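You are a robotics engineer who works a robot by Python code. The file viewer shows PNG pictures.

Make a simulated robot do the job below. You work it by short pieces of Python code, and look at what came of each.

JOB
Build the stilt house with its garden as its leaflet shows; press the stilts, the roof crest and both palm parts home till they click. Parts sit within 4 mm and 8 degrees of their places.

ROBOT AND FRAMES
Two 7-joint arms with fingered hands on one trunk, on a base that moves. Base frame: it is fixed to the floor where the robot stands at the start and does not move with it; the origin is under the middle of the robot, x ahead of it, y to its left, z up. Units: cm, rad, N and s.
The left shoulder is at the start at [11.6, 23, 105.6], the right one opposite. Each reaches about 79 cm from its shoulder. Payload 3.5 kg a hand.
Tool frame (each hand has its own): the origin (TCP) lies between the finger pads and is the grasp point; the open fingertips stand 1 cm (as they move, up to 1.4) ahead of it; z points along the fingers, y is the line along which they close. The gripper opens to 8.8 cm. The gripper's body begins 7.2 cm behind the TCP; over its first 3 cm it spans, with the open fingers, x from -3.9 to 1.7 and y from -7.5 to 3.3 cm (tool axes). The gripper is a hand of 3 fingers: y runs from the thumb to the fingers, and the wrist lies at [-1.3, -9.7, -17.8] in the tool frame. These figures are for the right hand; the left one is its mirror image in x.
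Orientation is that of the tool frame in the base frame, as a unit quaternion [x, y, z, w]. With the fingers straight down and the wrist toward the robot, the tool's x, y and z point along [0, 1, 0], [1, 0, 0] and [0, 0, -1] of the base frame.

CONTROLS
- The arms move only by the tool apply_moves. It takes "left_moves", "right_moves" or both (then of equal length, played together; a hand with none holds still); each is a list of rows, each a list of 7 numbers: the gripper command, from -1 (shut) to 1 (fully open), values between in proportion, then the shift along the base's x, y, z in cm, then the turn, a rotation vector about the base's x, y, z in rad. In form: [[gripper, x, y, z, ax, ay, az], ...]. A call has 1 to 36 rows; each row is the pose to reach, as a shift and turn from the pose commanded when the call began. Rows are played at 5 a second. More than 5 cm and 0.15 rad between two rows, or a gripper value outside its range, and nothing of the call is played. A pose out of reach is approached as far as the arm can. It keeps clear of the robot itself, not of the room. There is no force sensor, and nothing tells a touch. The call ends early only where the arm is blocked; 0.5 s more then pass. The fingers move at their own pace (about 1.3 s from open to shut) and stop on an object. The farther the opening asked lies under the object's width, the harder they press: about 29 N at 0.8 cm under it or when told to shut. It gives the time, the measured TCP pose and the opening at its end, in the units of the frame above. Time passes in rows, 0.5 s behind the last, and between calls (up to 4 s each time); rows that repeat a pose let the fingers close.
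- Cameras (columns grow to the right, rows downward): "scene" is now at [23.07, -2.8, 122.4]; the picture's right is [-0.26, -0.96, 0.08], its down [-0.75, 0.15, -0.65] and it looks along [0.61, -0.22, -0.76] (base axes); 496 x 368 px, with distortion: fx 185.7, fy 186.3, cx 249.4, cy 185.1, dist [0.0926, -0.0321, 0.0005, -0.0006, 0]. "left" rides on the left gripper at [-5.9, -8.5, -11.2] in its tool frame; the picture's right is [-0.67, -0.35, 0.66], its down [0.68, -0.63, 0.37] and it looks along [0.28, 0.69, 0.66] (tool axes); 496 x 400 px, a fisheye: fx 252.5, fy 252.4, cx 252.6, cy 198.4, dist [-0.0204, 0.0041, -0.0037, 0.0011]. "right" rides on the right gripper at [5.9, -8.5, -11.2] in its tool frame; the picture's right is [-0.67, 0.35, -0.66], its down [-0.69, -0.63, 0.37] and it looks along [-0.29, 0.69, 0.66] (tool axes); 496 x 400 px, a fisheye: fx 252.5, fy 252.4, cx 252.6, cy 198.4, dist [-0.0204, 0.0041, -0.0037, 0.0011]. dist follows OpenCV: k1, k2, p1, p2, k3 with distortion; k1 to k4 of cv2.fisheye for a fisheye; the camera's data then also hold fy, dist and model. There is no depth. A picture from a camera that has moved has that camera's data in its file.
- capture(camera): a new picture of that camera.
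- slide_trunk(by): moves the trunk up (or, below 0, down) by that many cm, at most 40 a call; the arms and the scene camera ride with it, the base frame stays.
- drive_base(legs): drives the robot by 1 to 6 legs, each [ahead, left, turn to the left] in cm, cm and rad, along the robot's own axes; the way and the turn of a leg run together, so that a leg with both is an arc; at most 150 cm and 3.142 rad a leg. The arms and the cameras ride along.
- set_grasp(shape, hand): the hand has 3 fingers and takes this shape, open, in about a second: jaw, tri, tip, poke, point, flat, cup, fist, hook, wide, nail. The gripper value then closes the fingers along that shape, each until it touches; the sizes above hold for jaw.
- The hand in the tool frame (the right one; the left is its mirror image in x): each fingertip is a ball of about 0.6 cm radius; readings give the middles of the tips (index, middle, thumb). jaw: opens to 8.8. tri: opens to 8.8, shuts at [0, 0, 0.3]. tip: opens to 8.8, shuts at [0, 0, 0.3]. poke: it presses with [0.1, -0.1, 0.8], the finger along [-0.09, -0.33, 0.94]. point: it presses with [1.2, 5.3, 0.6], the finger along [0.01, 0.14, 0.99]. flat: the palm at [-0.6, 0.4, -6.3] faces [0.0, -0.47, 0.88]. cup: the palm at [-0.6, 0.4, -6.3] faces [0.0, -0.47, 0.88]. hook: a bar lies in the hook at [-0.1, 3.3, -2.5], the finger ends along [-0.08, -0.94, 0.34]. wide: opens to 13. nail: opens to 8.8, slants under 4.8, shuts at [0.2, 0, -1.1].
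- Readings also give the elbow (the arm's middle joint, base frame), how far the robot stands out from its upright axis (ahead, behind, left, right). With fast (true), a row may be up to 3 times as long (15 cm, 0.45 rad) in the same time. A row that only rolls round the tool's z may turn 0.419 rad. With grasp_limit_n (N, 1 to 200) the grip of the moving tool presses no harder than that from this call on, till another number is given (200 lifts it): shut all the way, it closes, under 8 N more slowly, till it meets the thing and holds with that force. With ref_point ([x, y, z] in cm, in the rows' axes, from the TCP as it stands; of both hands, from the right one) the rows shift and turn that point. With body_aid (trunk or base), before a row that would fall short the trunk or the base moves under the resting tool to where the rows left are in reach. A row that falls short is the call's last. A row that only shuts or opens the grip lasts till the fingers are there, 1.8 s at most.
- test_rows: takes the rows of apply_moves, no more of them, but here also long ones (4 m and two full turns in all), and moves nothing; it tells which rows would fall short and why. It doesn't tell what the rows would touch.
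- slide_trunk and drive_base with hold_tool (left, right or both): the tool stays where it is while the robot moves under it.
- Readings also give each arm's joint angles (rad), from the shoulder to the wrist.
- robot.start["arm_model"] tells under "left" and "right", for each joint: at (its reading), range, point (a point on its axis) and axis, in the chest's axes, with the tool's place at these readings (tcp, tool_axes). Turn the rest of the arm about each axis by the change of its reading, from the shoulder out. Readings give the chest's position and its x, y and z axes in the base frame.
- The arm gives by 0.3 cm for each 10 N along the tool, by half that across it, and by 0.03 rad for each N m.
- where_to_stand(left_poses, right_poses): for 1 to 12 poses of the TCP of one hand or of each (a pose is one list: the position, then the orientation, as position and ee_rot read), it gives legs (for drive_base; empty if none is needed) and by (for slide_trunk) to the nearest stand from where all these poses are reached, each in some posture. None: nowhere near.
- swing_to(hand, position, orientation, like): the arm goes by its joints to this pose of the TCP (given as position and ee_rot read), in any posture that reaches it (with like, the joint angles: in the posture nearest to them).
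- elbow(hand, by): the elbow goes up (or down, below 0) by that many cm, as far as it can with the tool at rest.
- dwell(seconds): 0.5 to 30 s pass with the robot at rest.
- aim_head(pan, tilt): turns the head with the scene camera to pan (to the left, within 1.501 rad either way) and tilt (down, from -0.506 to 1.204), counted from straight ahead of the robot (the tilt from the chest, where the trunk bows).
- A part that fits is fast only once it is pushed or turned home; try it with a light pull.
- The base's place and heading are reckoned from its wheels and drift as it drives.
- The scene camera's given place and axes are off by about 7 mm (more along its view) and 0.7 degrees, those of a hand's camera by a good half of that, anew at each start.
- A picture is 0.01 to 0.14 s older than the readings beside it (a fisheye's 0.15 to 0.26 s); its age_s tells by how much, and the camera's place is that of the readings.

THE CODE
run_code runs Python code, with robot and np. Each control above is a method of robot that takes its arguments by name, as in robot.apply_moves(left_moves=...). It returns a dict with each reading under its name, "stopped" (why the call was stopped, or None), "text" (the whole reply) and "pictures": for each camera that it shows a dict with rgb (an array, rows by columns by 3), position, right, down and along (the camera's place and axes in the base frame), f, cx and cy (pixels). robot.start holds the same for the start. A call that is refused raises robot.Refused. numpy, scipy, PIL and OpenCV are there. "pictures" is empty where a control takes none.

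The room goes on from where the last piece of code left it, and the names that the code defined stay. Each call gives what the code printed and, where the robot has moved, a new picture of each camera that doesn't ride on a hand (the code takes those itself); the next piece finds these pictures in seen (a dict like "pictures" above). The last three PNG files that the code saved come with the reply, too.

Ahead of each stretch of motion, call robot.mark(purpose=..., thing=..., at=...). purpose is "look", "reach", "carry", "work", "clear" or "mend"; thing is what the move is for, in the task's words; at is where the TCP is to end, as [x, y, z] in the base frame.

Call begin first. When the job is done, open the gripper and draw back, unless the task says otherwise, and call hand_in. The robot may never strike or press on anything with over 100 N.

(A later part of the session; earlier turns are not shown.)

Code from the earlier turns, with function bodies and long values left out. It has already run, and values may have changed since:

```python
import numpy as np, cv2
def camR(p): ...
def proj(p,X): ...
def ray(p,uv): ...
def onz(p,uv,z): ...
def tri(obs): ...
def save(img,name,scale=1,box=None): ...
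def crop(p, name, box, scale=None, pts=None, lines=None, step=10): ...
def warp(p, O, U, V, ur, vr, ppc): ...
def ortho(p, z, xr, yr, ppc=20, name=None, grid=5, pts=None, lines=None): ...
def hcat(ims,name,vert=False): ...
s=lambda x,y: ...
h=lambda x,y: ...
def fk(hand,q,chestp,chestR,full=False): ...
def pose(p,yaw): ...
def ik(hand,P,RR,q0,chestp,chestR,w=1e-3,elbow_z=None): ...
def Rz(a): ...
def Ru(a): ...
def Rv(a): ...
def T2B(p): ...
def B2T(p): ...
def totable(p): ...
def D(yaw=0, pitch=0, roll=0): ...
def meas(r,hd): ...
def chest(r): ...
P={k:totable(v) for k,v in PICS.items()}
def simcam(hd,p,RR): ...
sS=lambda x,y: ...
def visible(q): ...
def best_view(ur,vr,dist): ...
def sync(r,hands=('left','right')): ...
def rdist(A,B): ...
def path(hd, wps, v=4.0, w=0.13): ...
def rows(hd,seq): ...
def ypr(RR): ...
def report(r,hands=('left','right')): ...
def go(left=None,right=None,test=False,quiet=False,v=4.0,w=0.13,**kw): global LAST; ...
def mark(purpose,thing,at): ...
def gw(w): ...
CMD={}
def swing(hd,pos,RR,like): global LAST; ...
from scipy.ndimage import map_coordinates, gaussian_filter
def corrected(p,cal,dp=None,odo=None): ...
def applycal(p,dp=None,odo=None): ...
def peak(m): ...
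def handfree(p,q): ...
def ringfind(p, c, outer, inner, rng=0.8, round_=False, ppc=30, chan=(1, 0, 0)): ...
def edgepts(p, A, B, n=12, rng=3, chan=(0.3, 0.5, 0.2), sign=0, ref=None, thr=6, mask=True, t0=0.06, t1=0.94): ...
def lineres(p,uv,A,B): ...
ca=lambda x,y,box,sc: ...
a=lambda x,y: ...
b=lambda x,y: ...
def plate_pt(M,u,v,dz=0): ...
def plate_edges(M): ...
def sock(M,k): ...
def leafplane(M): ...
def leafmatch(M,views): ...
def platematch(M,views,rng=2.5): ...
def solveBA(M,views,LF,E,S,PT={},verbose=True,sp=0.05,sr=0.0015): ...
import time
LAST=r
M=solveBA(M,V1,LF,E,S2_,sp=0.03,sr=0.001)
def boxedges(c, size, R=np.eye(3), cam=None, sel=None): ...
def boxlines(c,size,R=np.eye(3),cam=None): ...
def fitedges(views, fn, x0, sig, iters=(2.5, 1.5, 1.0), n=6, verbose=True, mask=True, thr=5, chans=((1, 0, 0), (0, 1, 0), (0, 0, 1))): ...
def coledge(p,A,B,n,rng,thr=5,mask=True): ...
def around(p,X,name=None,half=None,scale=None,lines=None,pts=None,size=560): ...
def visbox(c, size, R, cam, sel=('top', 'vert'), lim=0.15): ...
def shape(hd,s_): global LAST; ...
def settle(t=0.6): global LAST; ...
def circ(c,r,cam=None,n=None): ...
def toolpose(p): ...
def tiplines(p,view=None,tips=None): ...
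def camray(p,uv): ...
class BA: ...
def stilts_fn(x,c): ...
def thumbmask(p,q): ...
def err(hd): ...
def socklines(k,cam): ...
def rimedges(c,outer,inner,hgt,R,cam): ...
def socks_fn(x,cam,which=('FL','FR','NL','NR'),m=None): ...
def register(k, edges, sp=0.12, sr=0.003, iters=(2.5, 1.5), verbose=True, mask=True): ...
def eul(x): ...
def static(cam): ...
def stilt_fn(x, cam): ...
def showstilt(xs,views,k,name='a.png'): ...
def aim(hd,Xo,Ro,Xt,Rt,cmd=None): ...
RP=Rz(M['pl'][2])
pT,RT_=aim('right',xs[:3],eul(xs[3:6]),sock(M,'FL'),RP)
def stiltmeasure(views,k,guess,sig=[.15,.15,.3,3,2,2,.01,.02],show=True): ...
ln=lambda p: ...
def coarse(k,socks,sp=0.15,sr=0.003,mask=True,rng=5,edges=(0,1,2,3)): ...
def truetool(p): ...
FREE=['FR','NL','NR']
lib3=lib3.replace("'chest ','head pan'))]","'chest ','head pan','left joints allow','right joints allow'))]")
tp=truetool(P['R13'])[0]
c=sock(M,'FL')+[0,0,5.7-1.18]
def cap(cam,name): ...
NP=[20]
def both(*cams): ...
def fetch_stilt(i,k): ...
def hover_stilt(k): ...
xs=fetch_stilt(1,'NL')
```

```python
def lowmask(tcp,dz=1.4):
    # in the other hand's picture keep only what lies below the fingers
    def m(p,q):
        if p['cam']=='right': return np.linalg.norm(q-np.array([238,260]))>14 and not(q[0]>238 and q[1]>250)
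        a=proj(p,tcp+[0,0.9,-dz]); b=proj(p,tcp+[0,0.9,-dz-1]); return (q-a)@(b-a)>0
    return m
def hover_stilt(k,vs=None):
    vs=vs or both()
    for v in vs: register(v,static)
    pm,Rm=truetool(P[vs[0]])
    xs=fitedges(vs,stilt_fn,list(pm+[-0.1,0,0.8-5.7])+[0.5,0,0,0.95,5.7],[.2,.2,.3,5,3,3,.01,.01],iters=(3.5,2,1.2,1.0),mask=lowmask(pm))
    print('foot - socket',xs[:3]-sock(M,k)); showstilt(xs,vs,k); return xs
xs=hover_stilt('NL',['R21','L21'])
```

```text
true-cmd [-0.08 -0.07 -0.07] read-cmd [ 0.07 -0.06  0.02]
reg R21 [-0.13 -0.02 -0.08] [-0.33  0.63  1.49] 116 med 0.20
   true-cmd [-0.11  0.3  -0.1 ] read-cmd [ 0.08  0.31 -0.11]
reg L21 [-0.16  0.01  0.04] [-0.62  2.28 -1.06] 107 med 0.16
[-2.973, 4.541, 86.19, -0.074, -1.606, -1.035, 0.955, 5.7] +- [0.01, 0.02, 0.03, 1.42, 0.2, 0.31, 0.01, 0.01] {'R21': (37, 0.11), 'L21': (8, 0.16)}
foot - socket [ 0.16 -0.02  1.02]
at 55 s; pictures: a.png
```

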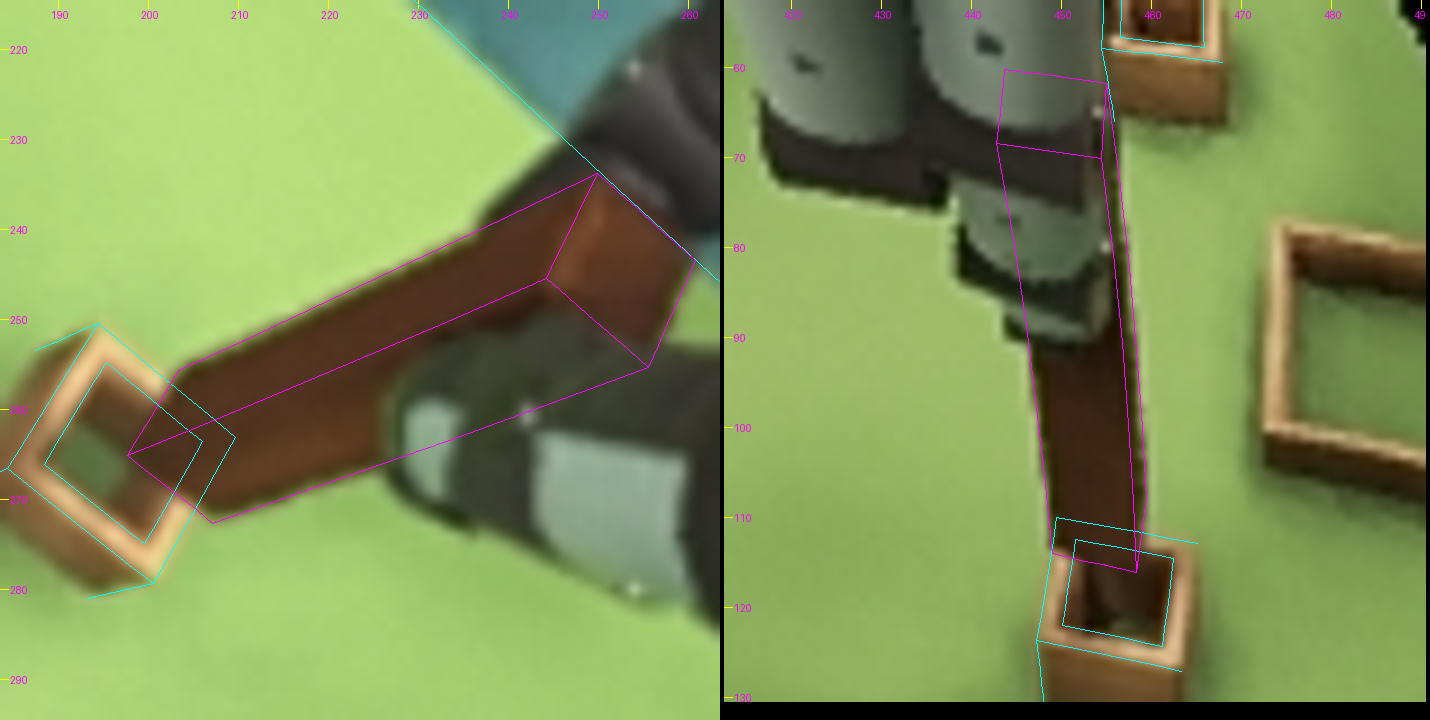

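```python
def seat_stilt(xs,k):
    global FREE
    pT,R_=aim('right',xs[:3],eul(xs[3:6]),sock(M,k),RP)
    mark('carry','stilt',pT-[0,0,0.7])
    go(right=[(pT+[0,0,0.55],R_,None,0.5,2),(pT-[0,0,0.7],None,None,0.42)],quiet=True)
    e=err('right'); print('entry err',e)
    if e[2]>0.35: raise RuntimeError('resting on the rim?')
    FREE=[f for f in FREE if f!=k]
    mark('work','stilt',pT-[0,0,2.15])
    go(right=[(pT-[0,0,2.15],None,-1,0.3)],grasp_limit_n=30,quiet=True)
    e=err('right'); print('press err',e); zn=CMD['right'][0][2]+e[2]
    pn=pT.copy(); pn[2]=zn-0.05
    go(right=[(pn,None,-1,0.35)],quiet=True)
    go(right=[(None,None,-1,None,3)],grasp_limit_n=1.5,quiet=True)
    go(right=[(pn+[0,0,0.65],None,-1,0.22)],quiet=True); settle(0.5); report(LAST,['right'])
    vs=both()
    for v in vs: register(v,static)
    pm,Rm=truetool(P[vs[0]])
    xs=fitedges(vs,lambda x,c:[(A,B,u and not(abs(A[2]-B[2])<1 and A[2]<85.3)) for A,B,u in stilt_fn(x,c)],list(sock(M,k)-[0,0,1.1])+[0.5,0,0,0.95,5.7],[.05,.05,.4,3,1,1,.01,.01],iters=(4,2.5,1.5,1),mask=lowmask(pm))
    print('foot - socket',xs[:3]-sock(M,k),'top',xs[2]+5.7,'top-tcp',xs[2]+5.7-pm[2]); showstilt(xs,vs,k)
seat_stilt(xs,'NL')
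```

```text
entry err [0.04 0.03 0.05]
press err [0.04 0.02 0.59]
right at [-3.05  4.54 89.21] ypr [90.55  1.84  1.71] w 0.21 | err [-0.02 -0.09 -0.01] [0.2  0.11 0.2 ] 
   q [ 1.11  0.53 -0.84  1.83  1.76 -1.5   0.15] elbow [-11.77 -31.39  98.7 ] tips [[0.01, 0.87, 0.42], [-0.68, -0.34, -4.34], [0.13, -1.02, 0.34]]
t 60.6 stopped None chest [-42.69   0.57 112.71]
pictures ['R22', 'L22']
   true-cmd [-0.08 -0.07 -0.08] read-cmd [ 0.02 -0.05 -0.03]
reg R22 [-0.1   0.   -0.04] [-1.77 -0.34  0.56] 86 med 0.26
   true-cmd [-0.1   0.32 -0.11] read-cmd [ 0.08  0.33 -0.11]
reg L22 [-0.15  0.02  0.02] [-1.03  2.23 -1.16] 76 med 0.14
[-3.14, 4.582, 83.986, 0.303, -0.159, -0.293, 0.955, 5.7] +- [0.02, 0.03, 0.06, 1.24, 0.37, 0.58, 0.01, 0.01] {'R22': (29, 0.1), 'L22': (7, 0.19)}
foot - socket [-0.01  0.03 -1.19] top 89.68564377133535 top-tcp 0.5420158924634819
at 61 s; pictures: scene, a.png
```

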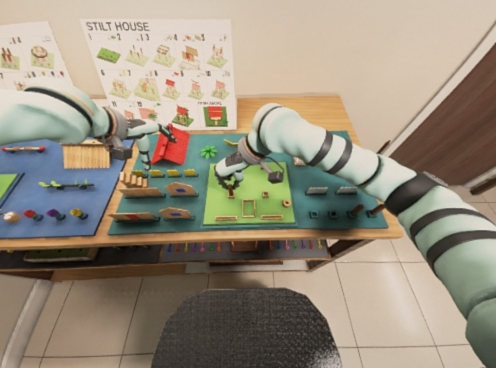

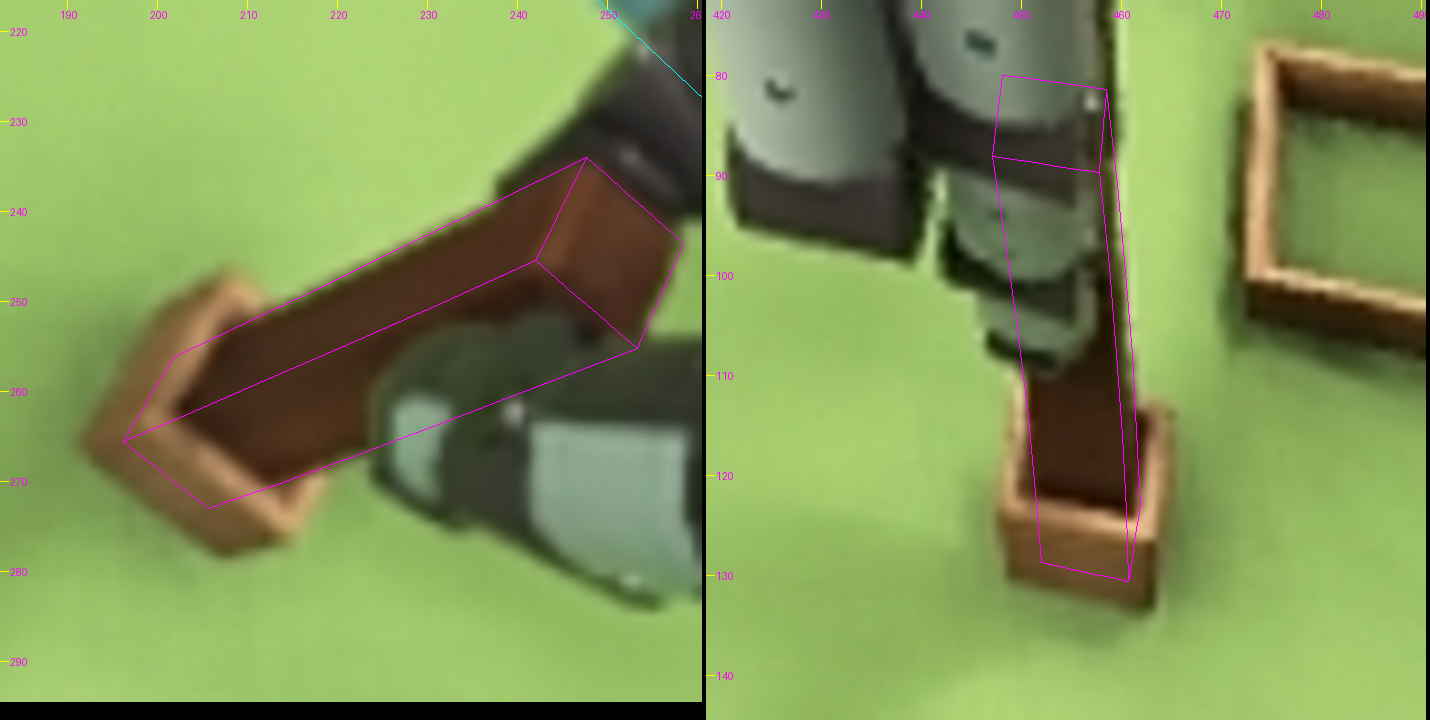

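```python
xs=fetch_stilt(2,'FR')
```

```text
right at [ -8.4  -27.67  87.72] ypr [90.23  0.01  0.23] w 0.41 | err [0.15 0.01 0.1 ] [ 0.01  0.23 -0.07] 
   q [ 0.32  1.29 -0.19  2.08  2.29 -1.54 -0.55] elbow [-32.08 -51.84 103.54] tips [[0.19, 0.75, 0.23], [-0.84, -0.24, -4.14], [0.06, -0.91, 0.31]]
t 66.8 stopped None chest [-42.84   0.44 112.76]
right at [ 7.06 -4.79 91.24] ypr [89.55  0.46  0.09] w 0.22 | err [-0.02  0.02  0.04] [-0.14  0.09 -0.25] 
   q [ 1.15  0.66 -0.7   1.55  2.01 -1.61 -0.18] elbow [-11.36 -34.59 102.05] tips [[0.11, 0.76, 0.41], [-0.79, -0.11, -4.94], [0.37, -0.95, 0.29]]
t 71.1 stopped None chest [-42.57   0.59 112.68]
pictures ['R23', 'L23']
   true-cmd [-0.09 -0.08 -0.06] read-cmd [ 0.03 -0.03 -0.07]
reg R23 [-0.07 -0.08  0.02] [0.61 2.55 2.69] 131 med 0.19
   true-cmd [-0.1   0.29 -0.11] read-cmd [ 0.07  0.28 -0.11]
reg L23 [-0.14  0.02  0.02] [-1.29  2.7  -0.53] 83 med 0.16
[6.525, -5.05, 86.189, -8.935, 1.795, -3.364, 0.947, 5.701] +- [0.01, 0.01, 0.02, 0.9, 0.18, 0.3, 0.01, 0.01] {'R23': (43, 0.2), 'L23': (22, 0.19)}
foot - socket [-0.44 -0.09  1.02]
at 71 s; pictures: scene, a.png
```

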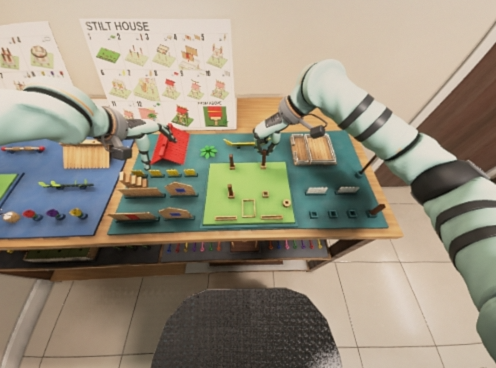

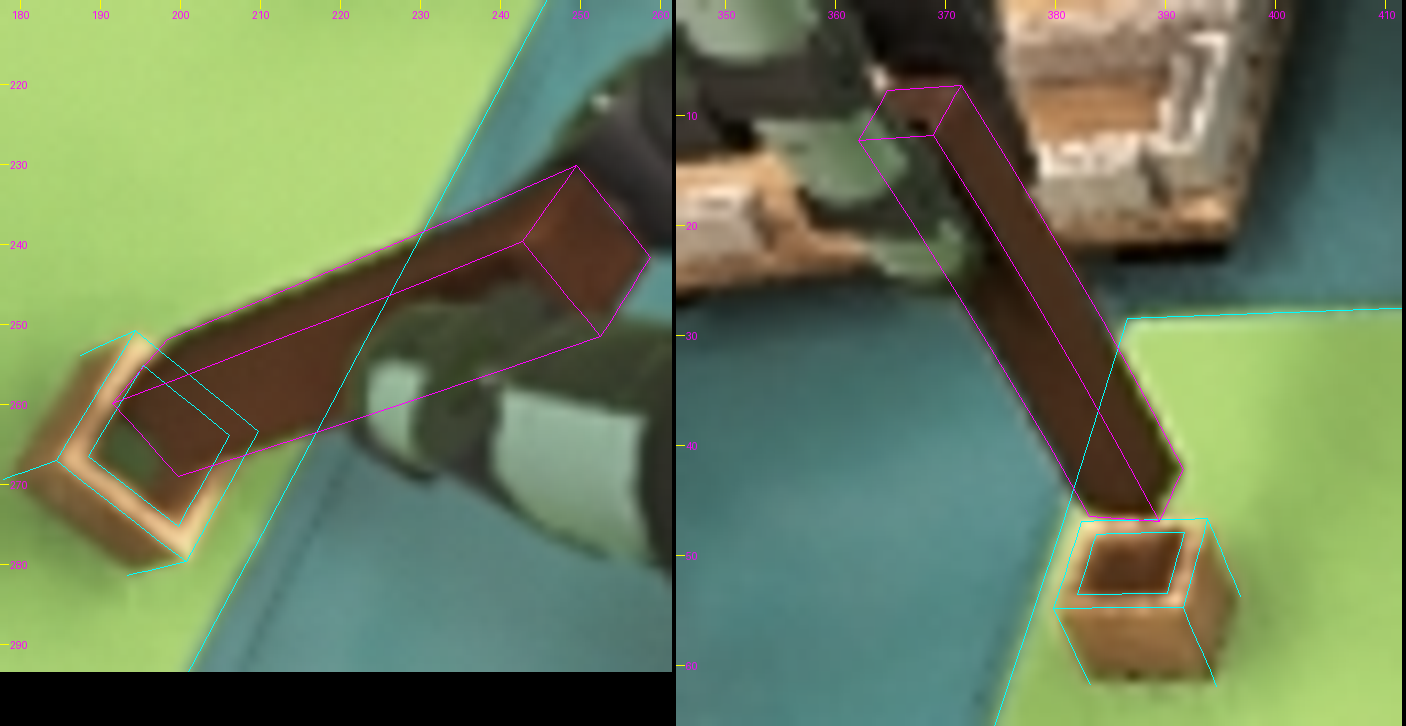

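```python
pT,R_=aim('right',xs[:3],eul(xs[3:6]),sock(M,'FR'),RP)
mark('carry','stilt',pT+[0,0,0.6])
go(right=[(pT+[0,0,0.6],R_,None,0.5,3)]); settle(0.5)
vs=both()
for v in vs: register(v,static)
pm,Rm=truetool(P[vs[0]])
xs=fitedges(vs,stilt_fn,list(sock(M,'FR')+[0,0,0.6])+[0.5,0,0,0.95,5.7],[.2,.2,.3,5,3,3,.01,.01],iters=(3,2,1.2,1.0),mask=lowmask(pm))
print('foot - socket',xs[:3]-sock(M,'FR')); showstilt(xs,vs,'FR')
```

```text
right at [ 7.32 -5.09 90.85] ypr [99.08  3.49 -2.35] w 0.22 | err [-0.   -0.17  0.04] [-0.15 -0.09 -0.19] 
   q [ 1.14  0.63 -0.67  1.48  2.1  -1.66 -0.39] elbow [-11.84 -34.14 101.04] tips [[0.11, 0.76, 0.41], [-0.79, -0.11, -4.94], [0.23, -0.91, 0.34]]
t 72.0 stopped None chest [-42.57   0.58 112.68]
pictures ['R24', 'L24']
   true-cmd [-0.05 -0.2  -0.05] read-cmd [ 0.16 -0.15  0.01]
reg R24 [-0.15 -0.07 -0.04] [-0.41  1.73  4.22] 138 med 0.19
   true-cmd [-0.1   0.29 -0.11] read-cmd [ 0.08  0.28 -0.11]
reg L24 [-0.16  0.03  0.03] [-1.22  2.26 -0.62] 82 med 0.18
[7.099, -4.822, 85.422, -0.875, -2.214, -2.146, 0.948, 5.701] +- [0.02, 0.02, 0.03, 1.23, 0.27, 0.34, 0.01, 0.01] {'R24': (24, 0.27), 'L24': (22, 0.24)}
foot - socket [0.14 0.14 0.25]
at 73 s; pictures: scene, a.png
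```

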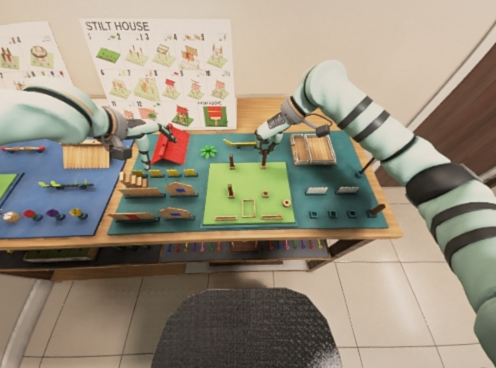

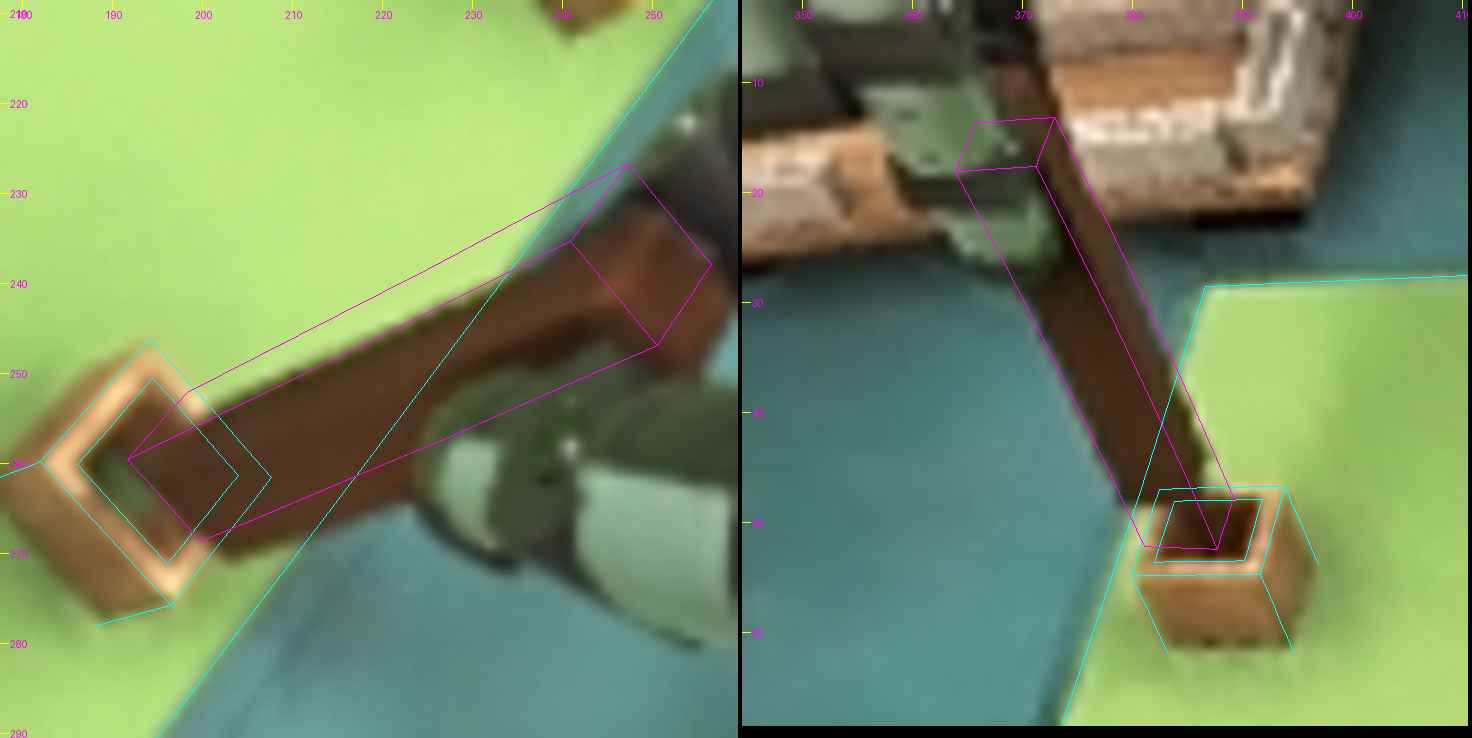

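```python
lib10=r'''
def escore(views,fn,x,mask=True,sg=0.8,cap_=25):
    tot=0;n=0
    for k in views:
        p=P[k]; key='_g%g'%sg
        if key not in p:
            f=p['rgb'].astype(float)
            p[key]=(np.stack([gaussian_filter(f[...,c],sg,order=(0,1)) for c in range(3)],-1).astype(np.float32),np.stack([gaussian_filter(f[...,c],sg,order=(1,0)) for c in range(3)],-1).astype(np.float32))
        es=[e for e in fn(x,p) if len(e)<3 or e[2]]
        if not es: continue
        A=np.array([e[0] for e in es]);B=np.array([e[1] for e in es]); t=np.linspace(0.1,0.9,9)
        X=A[:,None]+(B-A)[:,None]*t[None,:,None]; q=proj(p,X); d=np.gradient(q,axis=1); L=np.linalg.norm(d,axis=-1); d=d/np.maximum(L[...,None],1e-9)
        qq=q.astype(np.float32); gx=cv2.remap(p[key][0],qq[...,0],qq[...,1],cv2.INTER_LINEAR); gy=cv2.remap(p[key][1],qq[...,0],qq[...,1],cv2.INTER_LINEAR)
        gn=np.sqrt(((-gx*d[...,1:2]+gy*d[...,0:1])**2).mean(-1)); gt=np.sqrt(((gx*d[...,0:1]+gy*d[...,1:2])**2).mean(-1))
        w=L.copy()
        if callable(mask): w=w*np.array([[mask(p,a) for a in row] for row in q])
        tot+=(np.sqrt(np.clip(gn-gt,0,cap_))*w).sum()
    return tot
def globalfit(views,fn,x0,sig,mask=True,N=150,gens=8,seed=0,**kw):
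    rg=np.random.default_rng(seed); x0=np.array(x0,float); sig=np.array(sig,float); mu=x0.copy(); C=np.diag(sig**2)
    for g in range(gens):
        X=rg.multivariate_normal(mu,C,N); sg=1.6 if g<gens//2 else 0.8
        sc=np.array([escore(views,fn,x,mask,sg) for x in X]); sc=sc-0.004*sc.max()*(((X-x0)/sig)**2).sum(1)
        el=X[np.argsort(-sc)[:N//6]]; C=0.7*np.cov((el-mu).T,bias=True)+0.7*np.outer(el.mean(0)-mu,el.mean(0)-mu)+0.3*C; mu=el.mean(0)
    return fitedges(views,fn,mu,sig,iters=(1.5,1.2,1.0),mask=mask,**kw)
'''
exec(lib10); open('lib10.py','w').write(lib10)
t0=time.time()
xs=globalfit(vs,stilt_fn,list(sock(M,'FR')+[0.3,0,0.6])+[3,-2,0,0.95,5.7],[.25,.2,.12,5,3,3,.005,.005],mask=lowmask(pm)); print(time.time()-t0)
print('foot - socket',xs[:3]-sock(M,'FR')); showstilt(xs,vs,'FR')
```

```text
[7.264, -5.061, 85.857, 3.308, -2.049, -0.195, 0.949, 5.701] +- [0.01, 0.02, 0.02, 1.11, 0.2, 0.29, 0.0, 0.0] {'R24': (39, 0.21), 'L24': (23, 0.09)}
27.69698667526245
foot - socket [ 0.3  -0.1   0.69]
at 73 s; pictures: a.png
```

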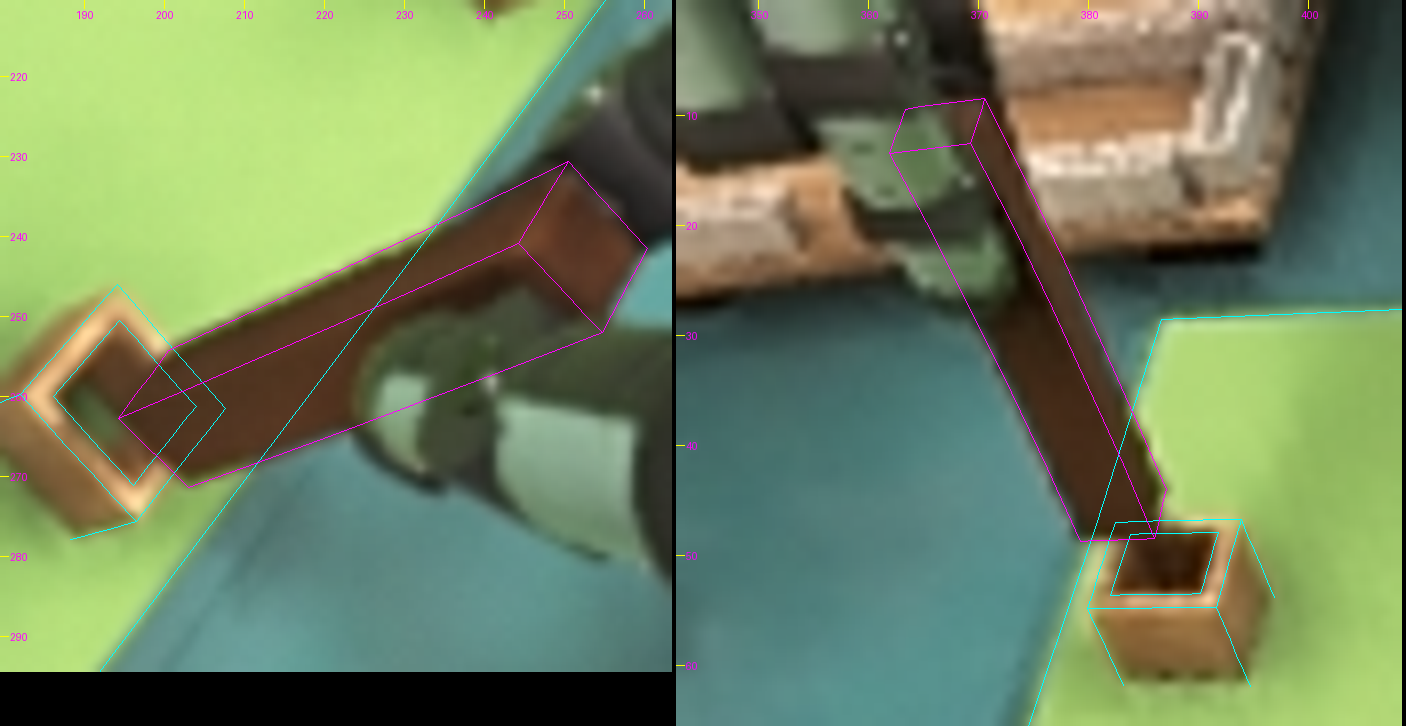

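```python
settle(1.0); report(LAST,['right'])
vs=both()
for v in vs: register(v,static,verbose=False)
xs=globalfit(vs,stilt_fn,xs,[.2,.15,.08,4,2,2,.005,.005],mask=lowmask(pm),N=90,gens=6)
print('foot - socket',xs[:3]-sock(M,'FR')); showstilt(xs,vs,'FR')
```

```text
right at [ 7.3  -5.08 90.84] ypr [98.95  3.6  -2.36] w 0.13 | err [-0.02 -0.16  0.03] [-0.04 -0.08 -0.32] 
   q [ 1.14  0.63 -0.67  1.48  2.1  -1.66 -0.39] elbow [-11.84 -34.14 101.04] tips [[0.16, 0.51, 0.25], [-0.79, -0.11, -4.94], [-0.54, -0.78, 0.13]]
t 73.5 stopped None chest [-42.57   0.59 112.68]
pictures ['R25', 'L25']
[7.462, -4.92, 86.055, 7.492, -4.557, -3.092, 0.946, 5.701] +- [0.01, 0.04, 0.03, 1.04, 0.29, 0.66, 0.0, 0.0] {'R25': (24, 0.18), 'L25': (22, 0.34)}
foot - socket [0.5  0.04 0.88]
at 74 s; pictures: scene, a.png
```

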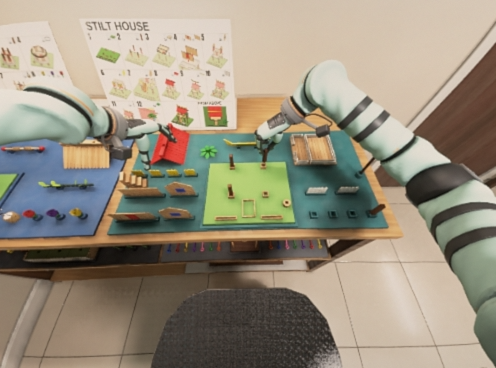

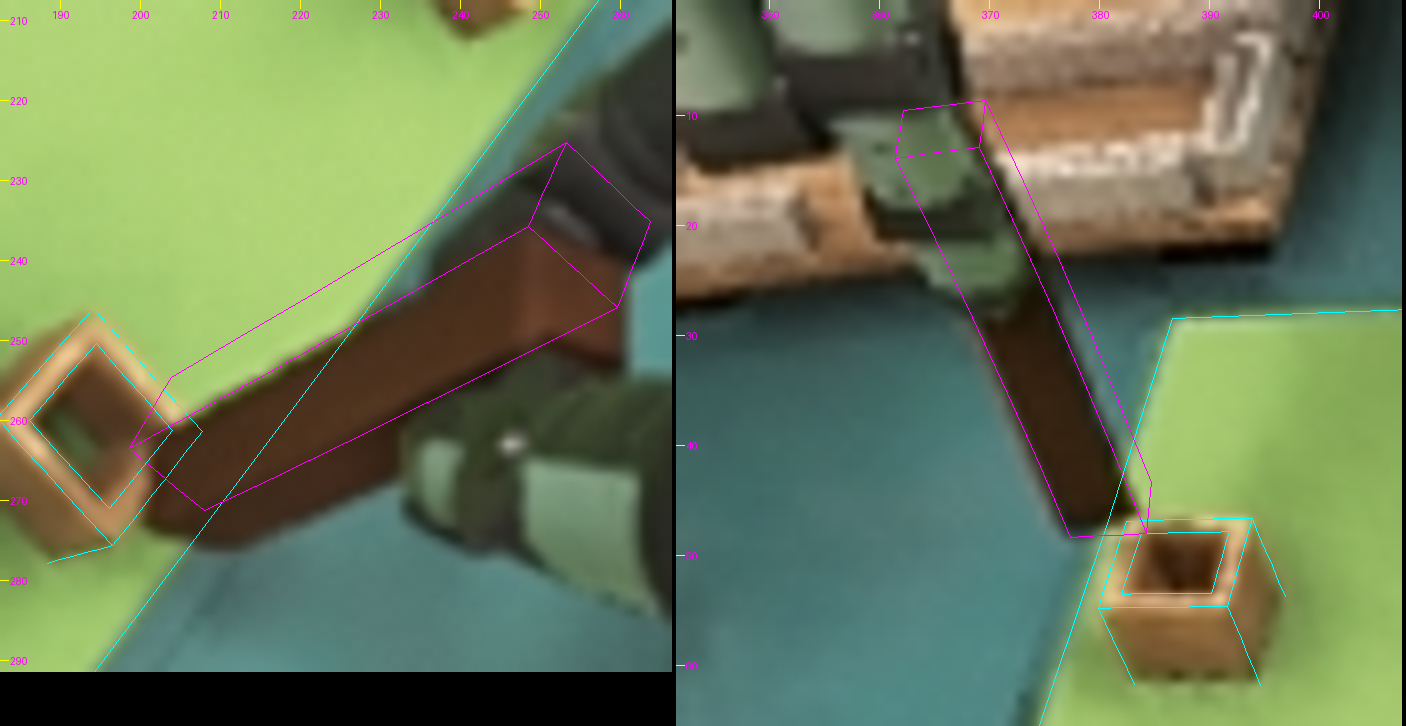

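```python
mark('mend','stilt',CMD['right'][0])
go(right=[(None,None,-1,None,3)],grasp_limit_n=6); settle(0.8); report(LAST,['right'])
vs=both()
for v in vs: register(v,static,verbose=False)
showstilt(xs,vs,'FR')
```

```text
right at [ 7.3  -5.08 90.84] ypr [98.95  3.6  -2.36] w 0.22 | err [-0.02 -0.16  0.03] [-0.04 -0.08 -0.32] 
   q [ 1.14  0.63 -0.67  1.48  2.1  -1.66 -0.39] elbow [-11.84 -34.14 101.04] tips [[0.13, 0.73, 0.4], [-0.79, -0.11, -4.94], [0.17, -0.98, 0.3]]
t 74.6 stopped None chest [-42.56   0.59 112.68]
right at [ 7.3  -5.08 90.84] ypr [98.95  3.6  -2.36] w 0.34 | err [-0.02 -0.16  0.03] [-0.04 -0.08 -0.32] 
   q [ 1.14  0.63 -0.67  1.48  2.1  -1.66 -0.39] elbow [-11.84 -34.14 101.04] tips [[0.13, 0.73, 0.4], [-0.79, -0.11, -4.94], [0.24, -1.11, 0.28]]
t 75.4 stopped None chest [-42.57   0.59 112.68]
pictures ['R26', 'L26']
at 75 s; pictures: scene, a.png
```

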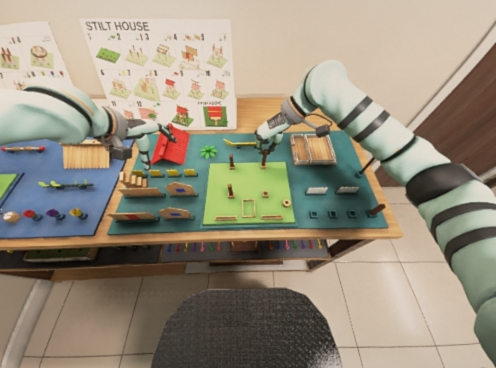

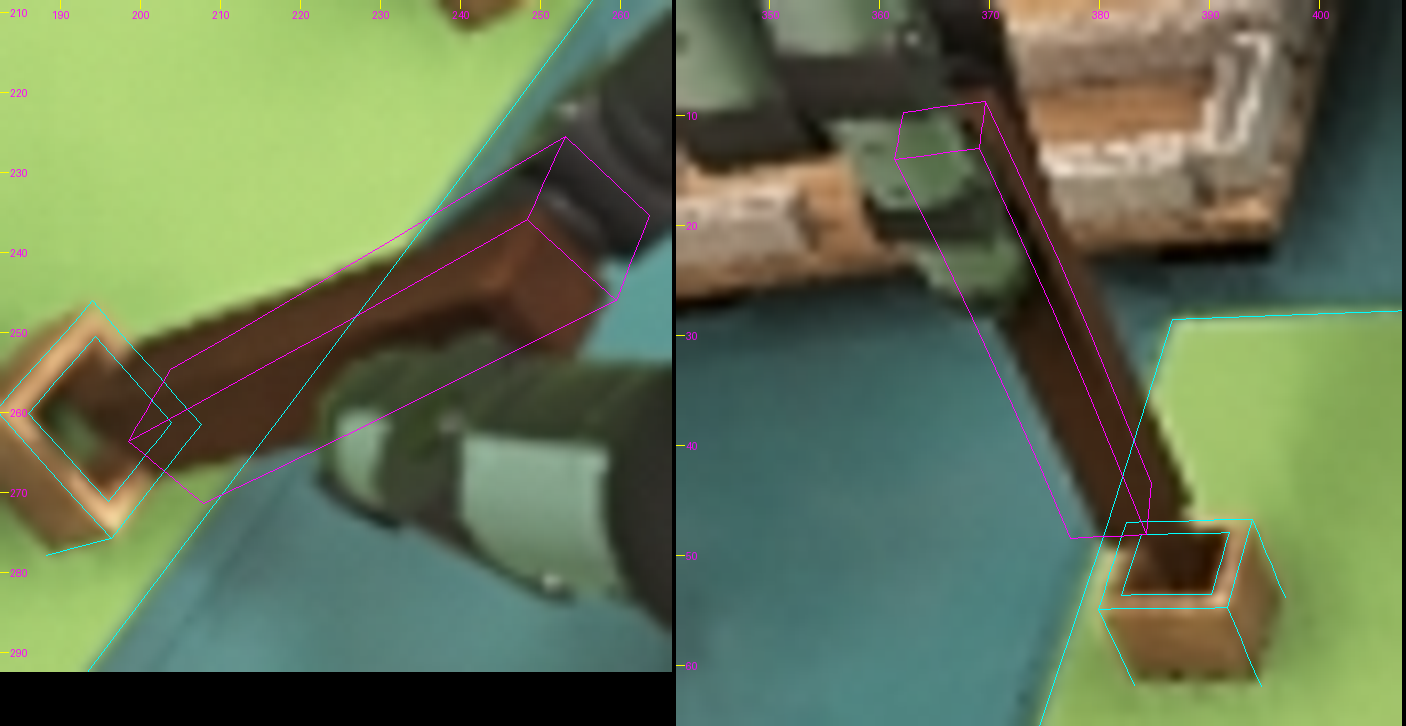

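```python
xs=globalfit(vs,stilt_fn,list(sock(M,'FR')+[0.1,0.1,0.5])+[3,0,0,0.95,5.7],[.2,.2,.12,5,3,3,.005,.005],mask=lowmask(pm),N=120,gens=6)
print('foot - socket',xs[:3]-sock(M,'FR'))
settle(0.8); report(LAST,['right'])
vs=both()
for v in vs: register(v,static,verbose=False)
xs=globalfit(vs,stilt_fn,xs,[.2,.15,.08,4,2,2,.005,.005],mask=lowmask(pm),N=90,gens=6)
print('foot - socket',xs[:3]-sock(M,'FR')); showstilt(xs,vs,'FR')
```

```text
[7.054, -4.929, 85.8, 4.967, 0.534, 3.758, 0.953, 5.697] +- [0.01, 0.02, 0.03, 0.74, 0.2, 0.3, 0.0, 0.0] {'R26': (44, 0.13), 'L26': (22, 0.07)}
foot - socket [0.09 0.03 0.63]
right at [ 7.3  -5.08 90.84] ypr [98.95  3.6  -2.36] w 0.38 | err [-0.02 -0.16  0.03] [-0.04 -0.08 -0.32] 
   q [ 1.14  0.63 -0.67  1.48  2.1  -1.66 -0.39] elbow [-11.84 -34.14 101.04] tips [[0.13, 0.73, 0.4], [-0.79, -0.11, -4.94], [0.04, -1.03, 0.28]]
t 76.2 stopped None chest [-42.56   0.59 112.68]
pictures ['R27', 'L27']
[7.201, -5.01, 85.82, 6.996, -0.716, 2.361, 0.954, 5.695] +- [0.01, 0.02, 0.02, 0.81, 0.2, 0.3, 0.0, 0.0] {'R27': (40, 0.12), 'L27': (20, 0.1)}
foot - socket [ 0.24 -0.05  0.65]
at 76 s; pictures: scene, a.png
```

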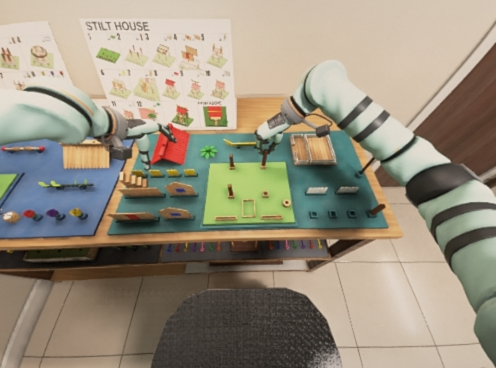

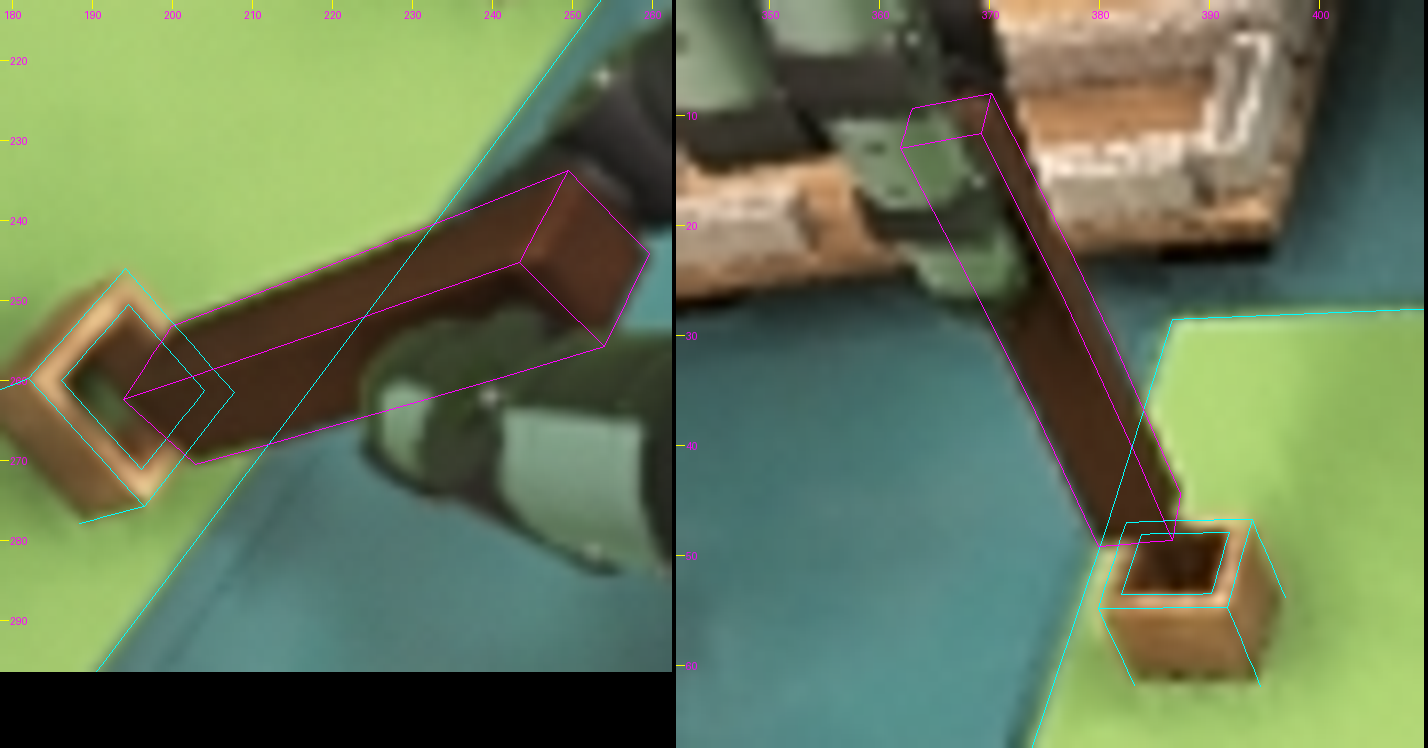

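```python
pT,R_=aim('right',xs[:3],eul(xs[3:6]),sock(M,'FR'),RP)
mark('carry','stilt',pT+[0,0,0.35])
go(right=[(pT+[0,0,0.35],R_,None,0.5,3)]); settle(0.5); print(LAST['right_fingertips'])
vs=both()
for v in vs: register(v,static,verbose=False)
pm,Rm=truetool(P[vs[0]])
xs=globalfit(vs,stilt_fn,list(sock(M,'FR')+[0,0,0.35])+[0.5,0,0,0.95,5.7],[.15,.15,.08,4,2,2,.005,.005],mask=lowmask(pm),N=90,gens=6)
print('foot - socket',xs[:3]-sock(M,'FR')); showstilt(xs,vs,'FR')
```

```text
right at [ 7.18 -4.76 90.53] ypr [92.67  1.26 -1.37] w 0.38 | err [ 0.02 -0.09  0.03] [-0.06  0.1  -0.05] 
   q [ 1.14  0.65 -0.7   1.53  2.01 -1.61 -0.26] elbow [-11.46 -34.12 101.29] tips [[0.13, 0.73, 0.4], [-0.79, -0.11, -4.94], [0.04, -1.03, 0.28]]
t 77.2 stopped None chest [-42.57   0.59 112.68]
[[0.13, 0.73, 0.4], [-0.79, -0.11, -4.94], [0.04, -1.03, 0.28]]
pictures ['R28', 'L28']
[7.042, -4.969, 85.53, 3.599, -0.137, -0.892, 0.952, 5.697] +- [0.01, 0.01, 0.02, 1.29, 0.21, 0.28, 0.0, 0.0] {'R28': (36, 0.12), 'L28': (20, 0.1)}
foot - socket [ 0.08 -0.01  0.36]
at 78 s; pictures: scene, a.png
```

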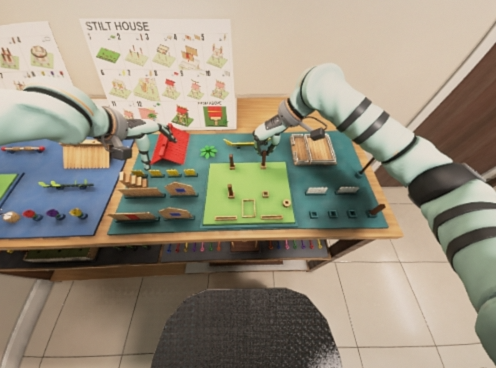

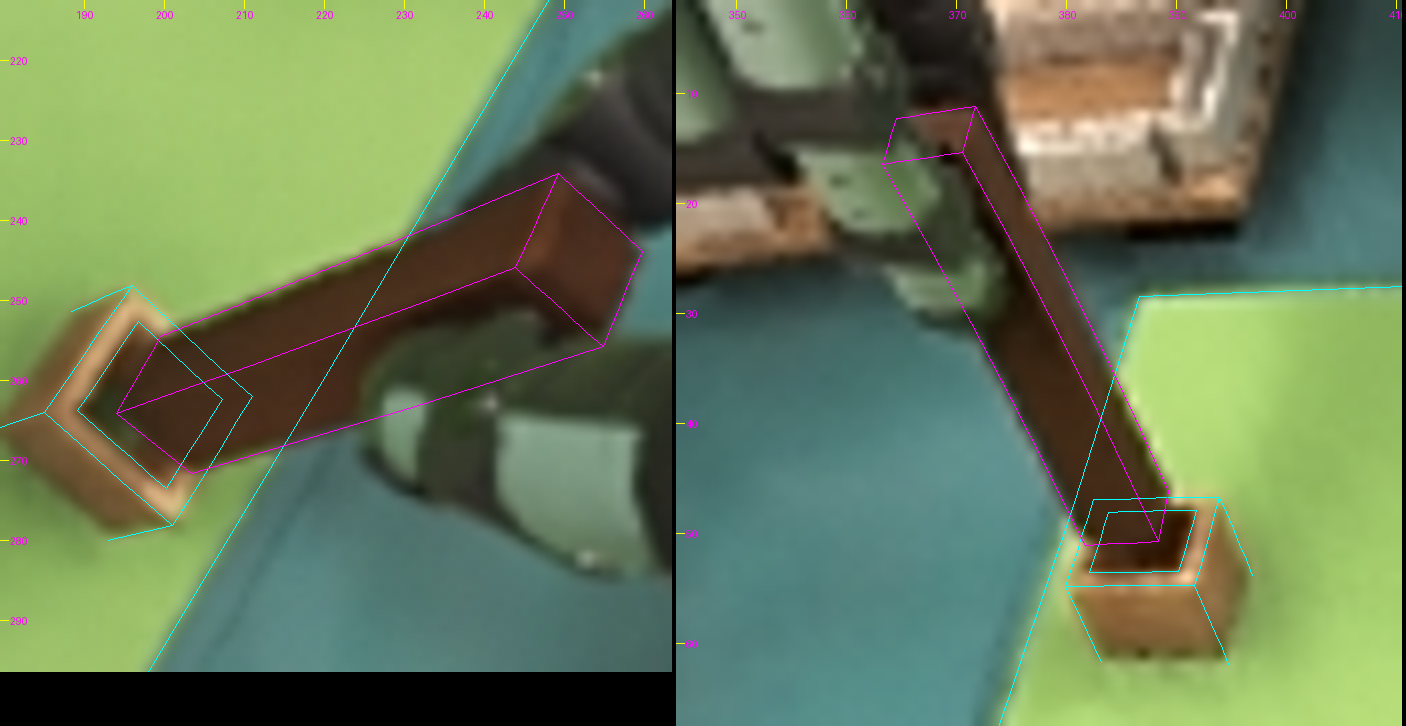

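```python
def insock_fit(vs,k,z0=-1.1,show=True):
    for v in vs: register(v,static,verbose=False)
    pm,Rm=truetool(P[vs[0]])
    fn=lambda x,c:[(A,B,u and not(abs(A[2]-B[2])<1 and A[2]<85.3)) for A,B,u in stilt_fn(x,c)]
    xs=globalfit(vs,fn,list(sock(M,k)+[0,0,z0])+[0.5,0,0,0.95,5.7],[.04,.04,.3,3,1,1,.005,.005],mask=lowmask(pm),N=70,gens=6)
    print('foot - socket',xs[:3]-sock(M,k),'top',xs[2]+5.7,'top-tcp',xs[2]+5.7-pm[2])
    if show: showstilt(xs,vs,k)
    return xs
def seat_stilt(xs,k):
    global FREE
    pT,R_=aim('right',xs[:3],eul(xs[3:6]),sock(M,k),RP); h0=min(0.55,xs[2]-sock(M,k)[2]-0.05)
    mark('carry','stilt',pT-[0,0,0.8])
    go(right=[(pT+[0,0,h0],R_,None,0.5,2),(pT-[0,0,0.8],None,None,0.4)],quiet=True)
    e=err('right'); print('entry err',e,LAST['right_fingertips'])
    FREE=[f for f in FREE if f!=k]
    x2=insock_fit(both(),k,-0.6)
    if x2[2]-sock(M,k)[2]>-0.45: raise RuntimeError('resting on the rim?')
    mark('work','stilt',pT-[0,0,2.15])
    go(right=[(pT-[0,0,0.95],None,-1,0.3,3),(pT-[0,0,2.15],None,-1,0.3)],grasp_limit_n=30,quiet=True)
    e=err('right'); print('press err',e,LAST['right_fingertips']); zn=CMD['right'][0][2]+e[2]
    pn=pT.copy(); pn[2]=zn-0.05
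    go(right=[(pn,None,-1,0.35)],quiet=True)
    go(right=[(None,None,-1,None,3)],grasp_limit_n=1.5,quiet=True)
    go(right=[(pn+[0,0,0.65],None,-1,0.22)],quiet=True); settle(0.5); report(LAST,['right'])
    insock_fit(both(),k)
seat_stilt(xs,'FR')
```

```text
entry err [-0.02 -0.05  0.01] [[0.13, 0.73, 0.4], [-0.79, -0.11, -4.94], [0.04, -1.03, 0.28]]
pictures ['R29', 'L29']
[6.976, -4.947, 84.303, 1.603, 0.23, -0.324, 0.956, 5.7] +- [0.02, 0.02, 0.04, 1.18, 0.35, 0.49, 0.0, 0.0] {'R29': (30, 0.18), 'L29': (18, 0.19)}
foot - socket [ 0.01  0.01 -0.87] top 90.00279441255086 top-tcp 0.6954371698809183
press err [-0.    0.09  0.57] [[0.11, 0.58, 0.32], [-0.71, -0.17, -4.87], [-0.08, -0.94, 0.23]]
right at [ 7.09 -4.85 89.15] ypr [89.8   2.22 -1.28] w 0.21 | err [-0.01 -0.11 -0.01] [0.01 0.05 0.19] 
   q [ 1.09  0.65 -0.69  1.55  1.96 -1.55 -0.25] elbow [-12.57 -34.66 100.08] tips [[0.13, 0.81, 0.39], [-0.74, -0.32, -4.35], [0.0, -1.12, 0.22]]
t 84.2 stopped None chest [-42.55   0.67 112.63]
pictures ['R30', 'L30']
[6.984, -4.951, 83.97, 2.349, -0.454, 0.038, 0.951, 5.699] +- [0.02, 0.02, 0.04, 1.05, 0.35, 0.49, 0.0, 0.0] {'R30': (31, 0.14), 'L30': (19, 0.2)}
foot - socket [ 0.02  0.01 -1.2 ] top 89.67032396918697 top-tcp 0.6944256473015429
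at 84 s; pictures: scene, a.png
```

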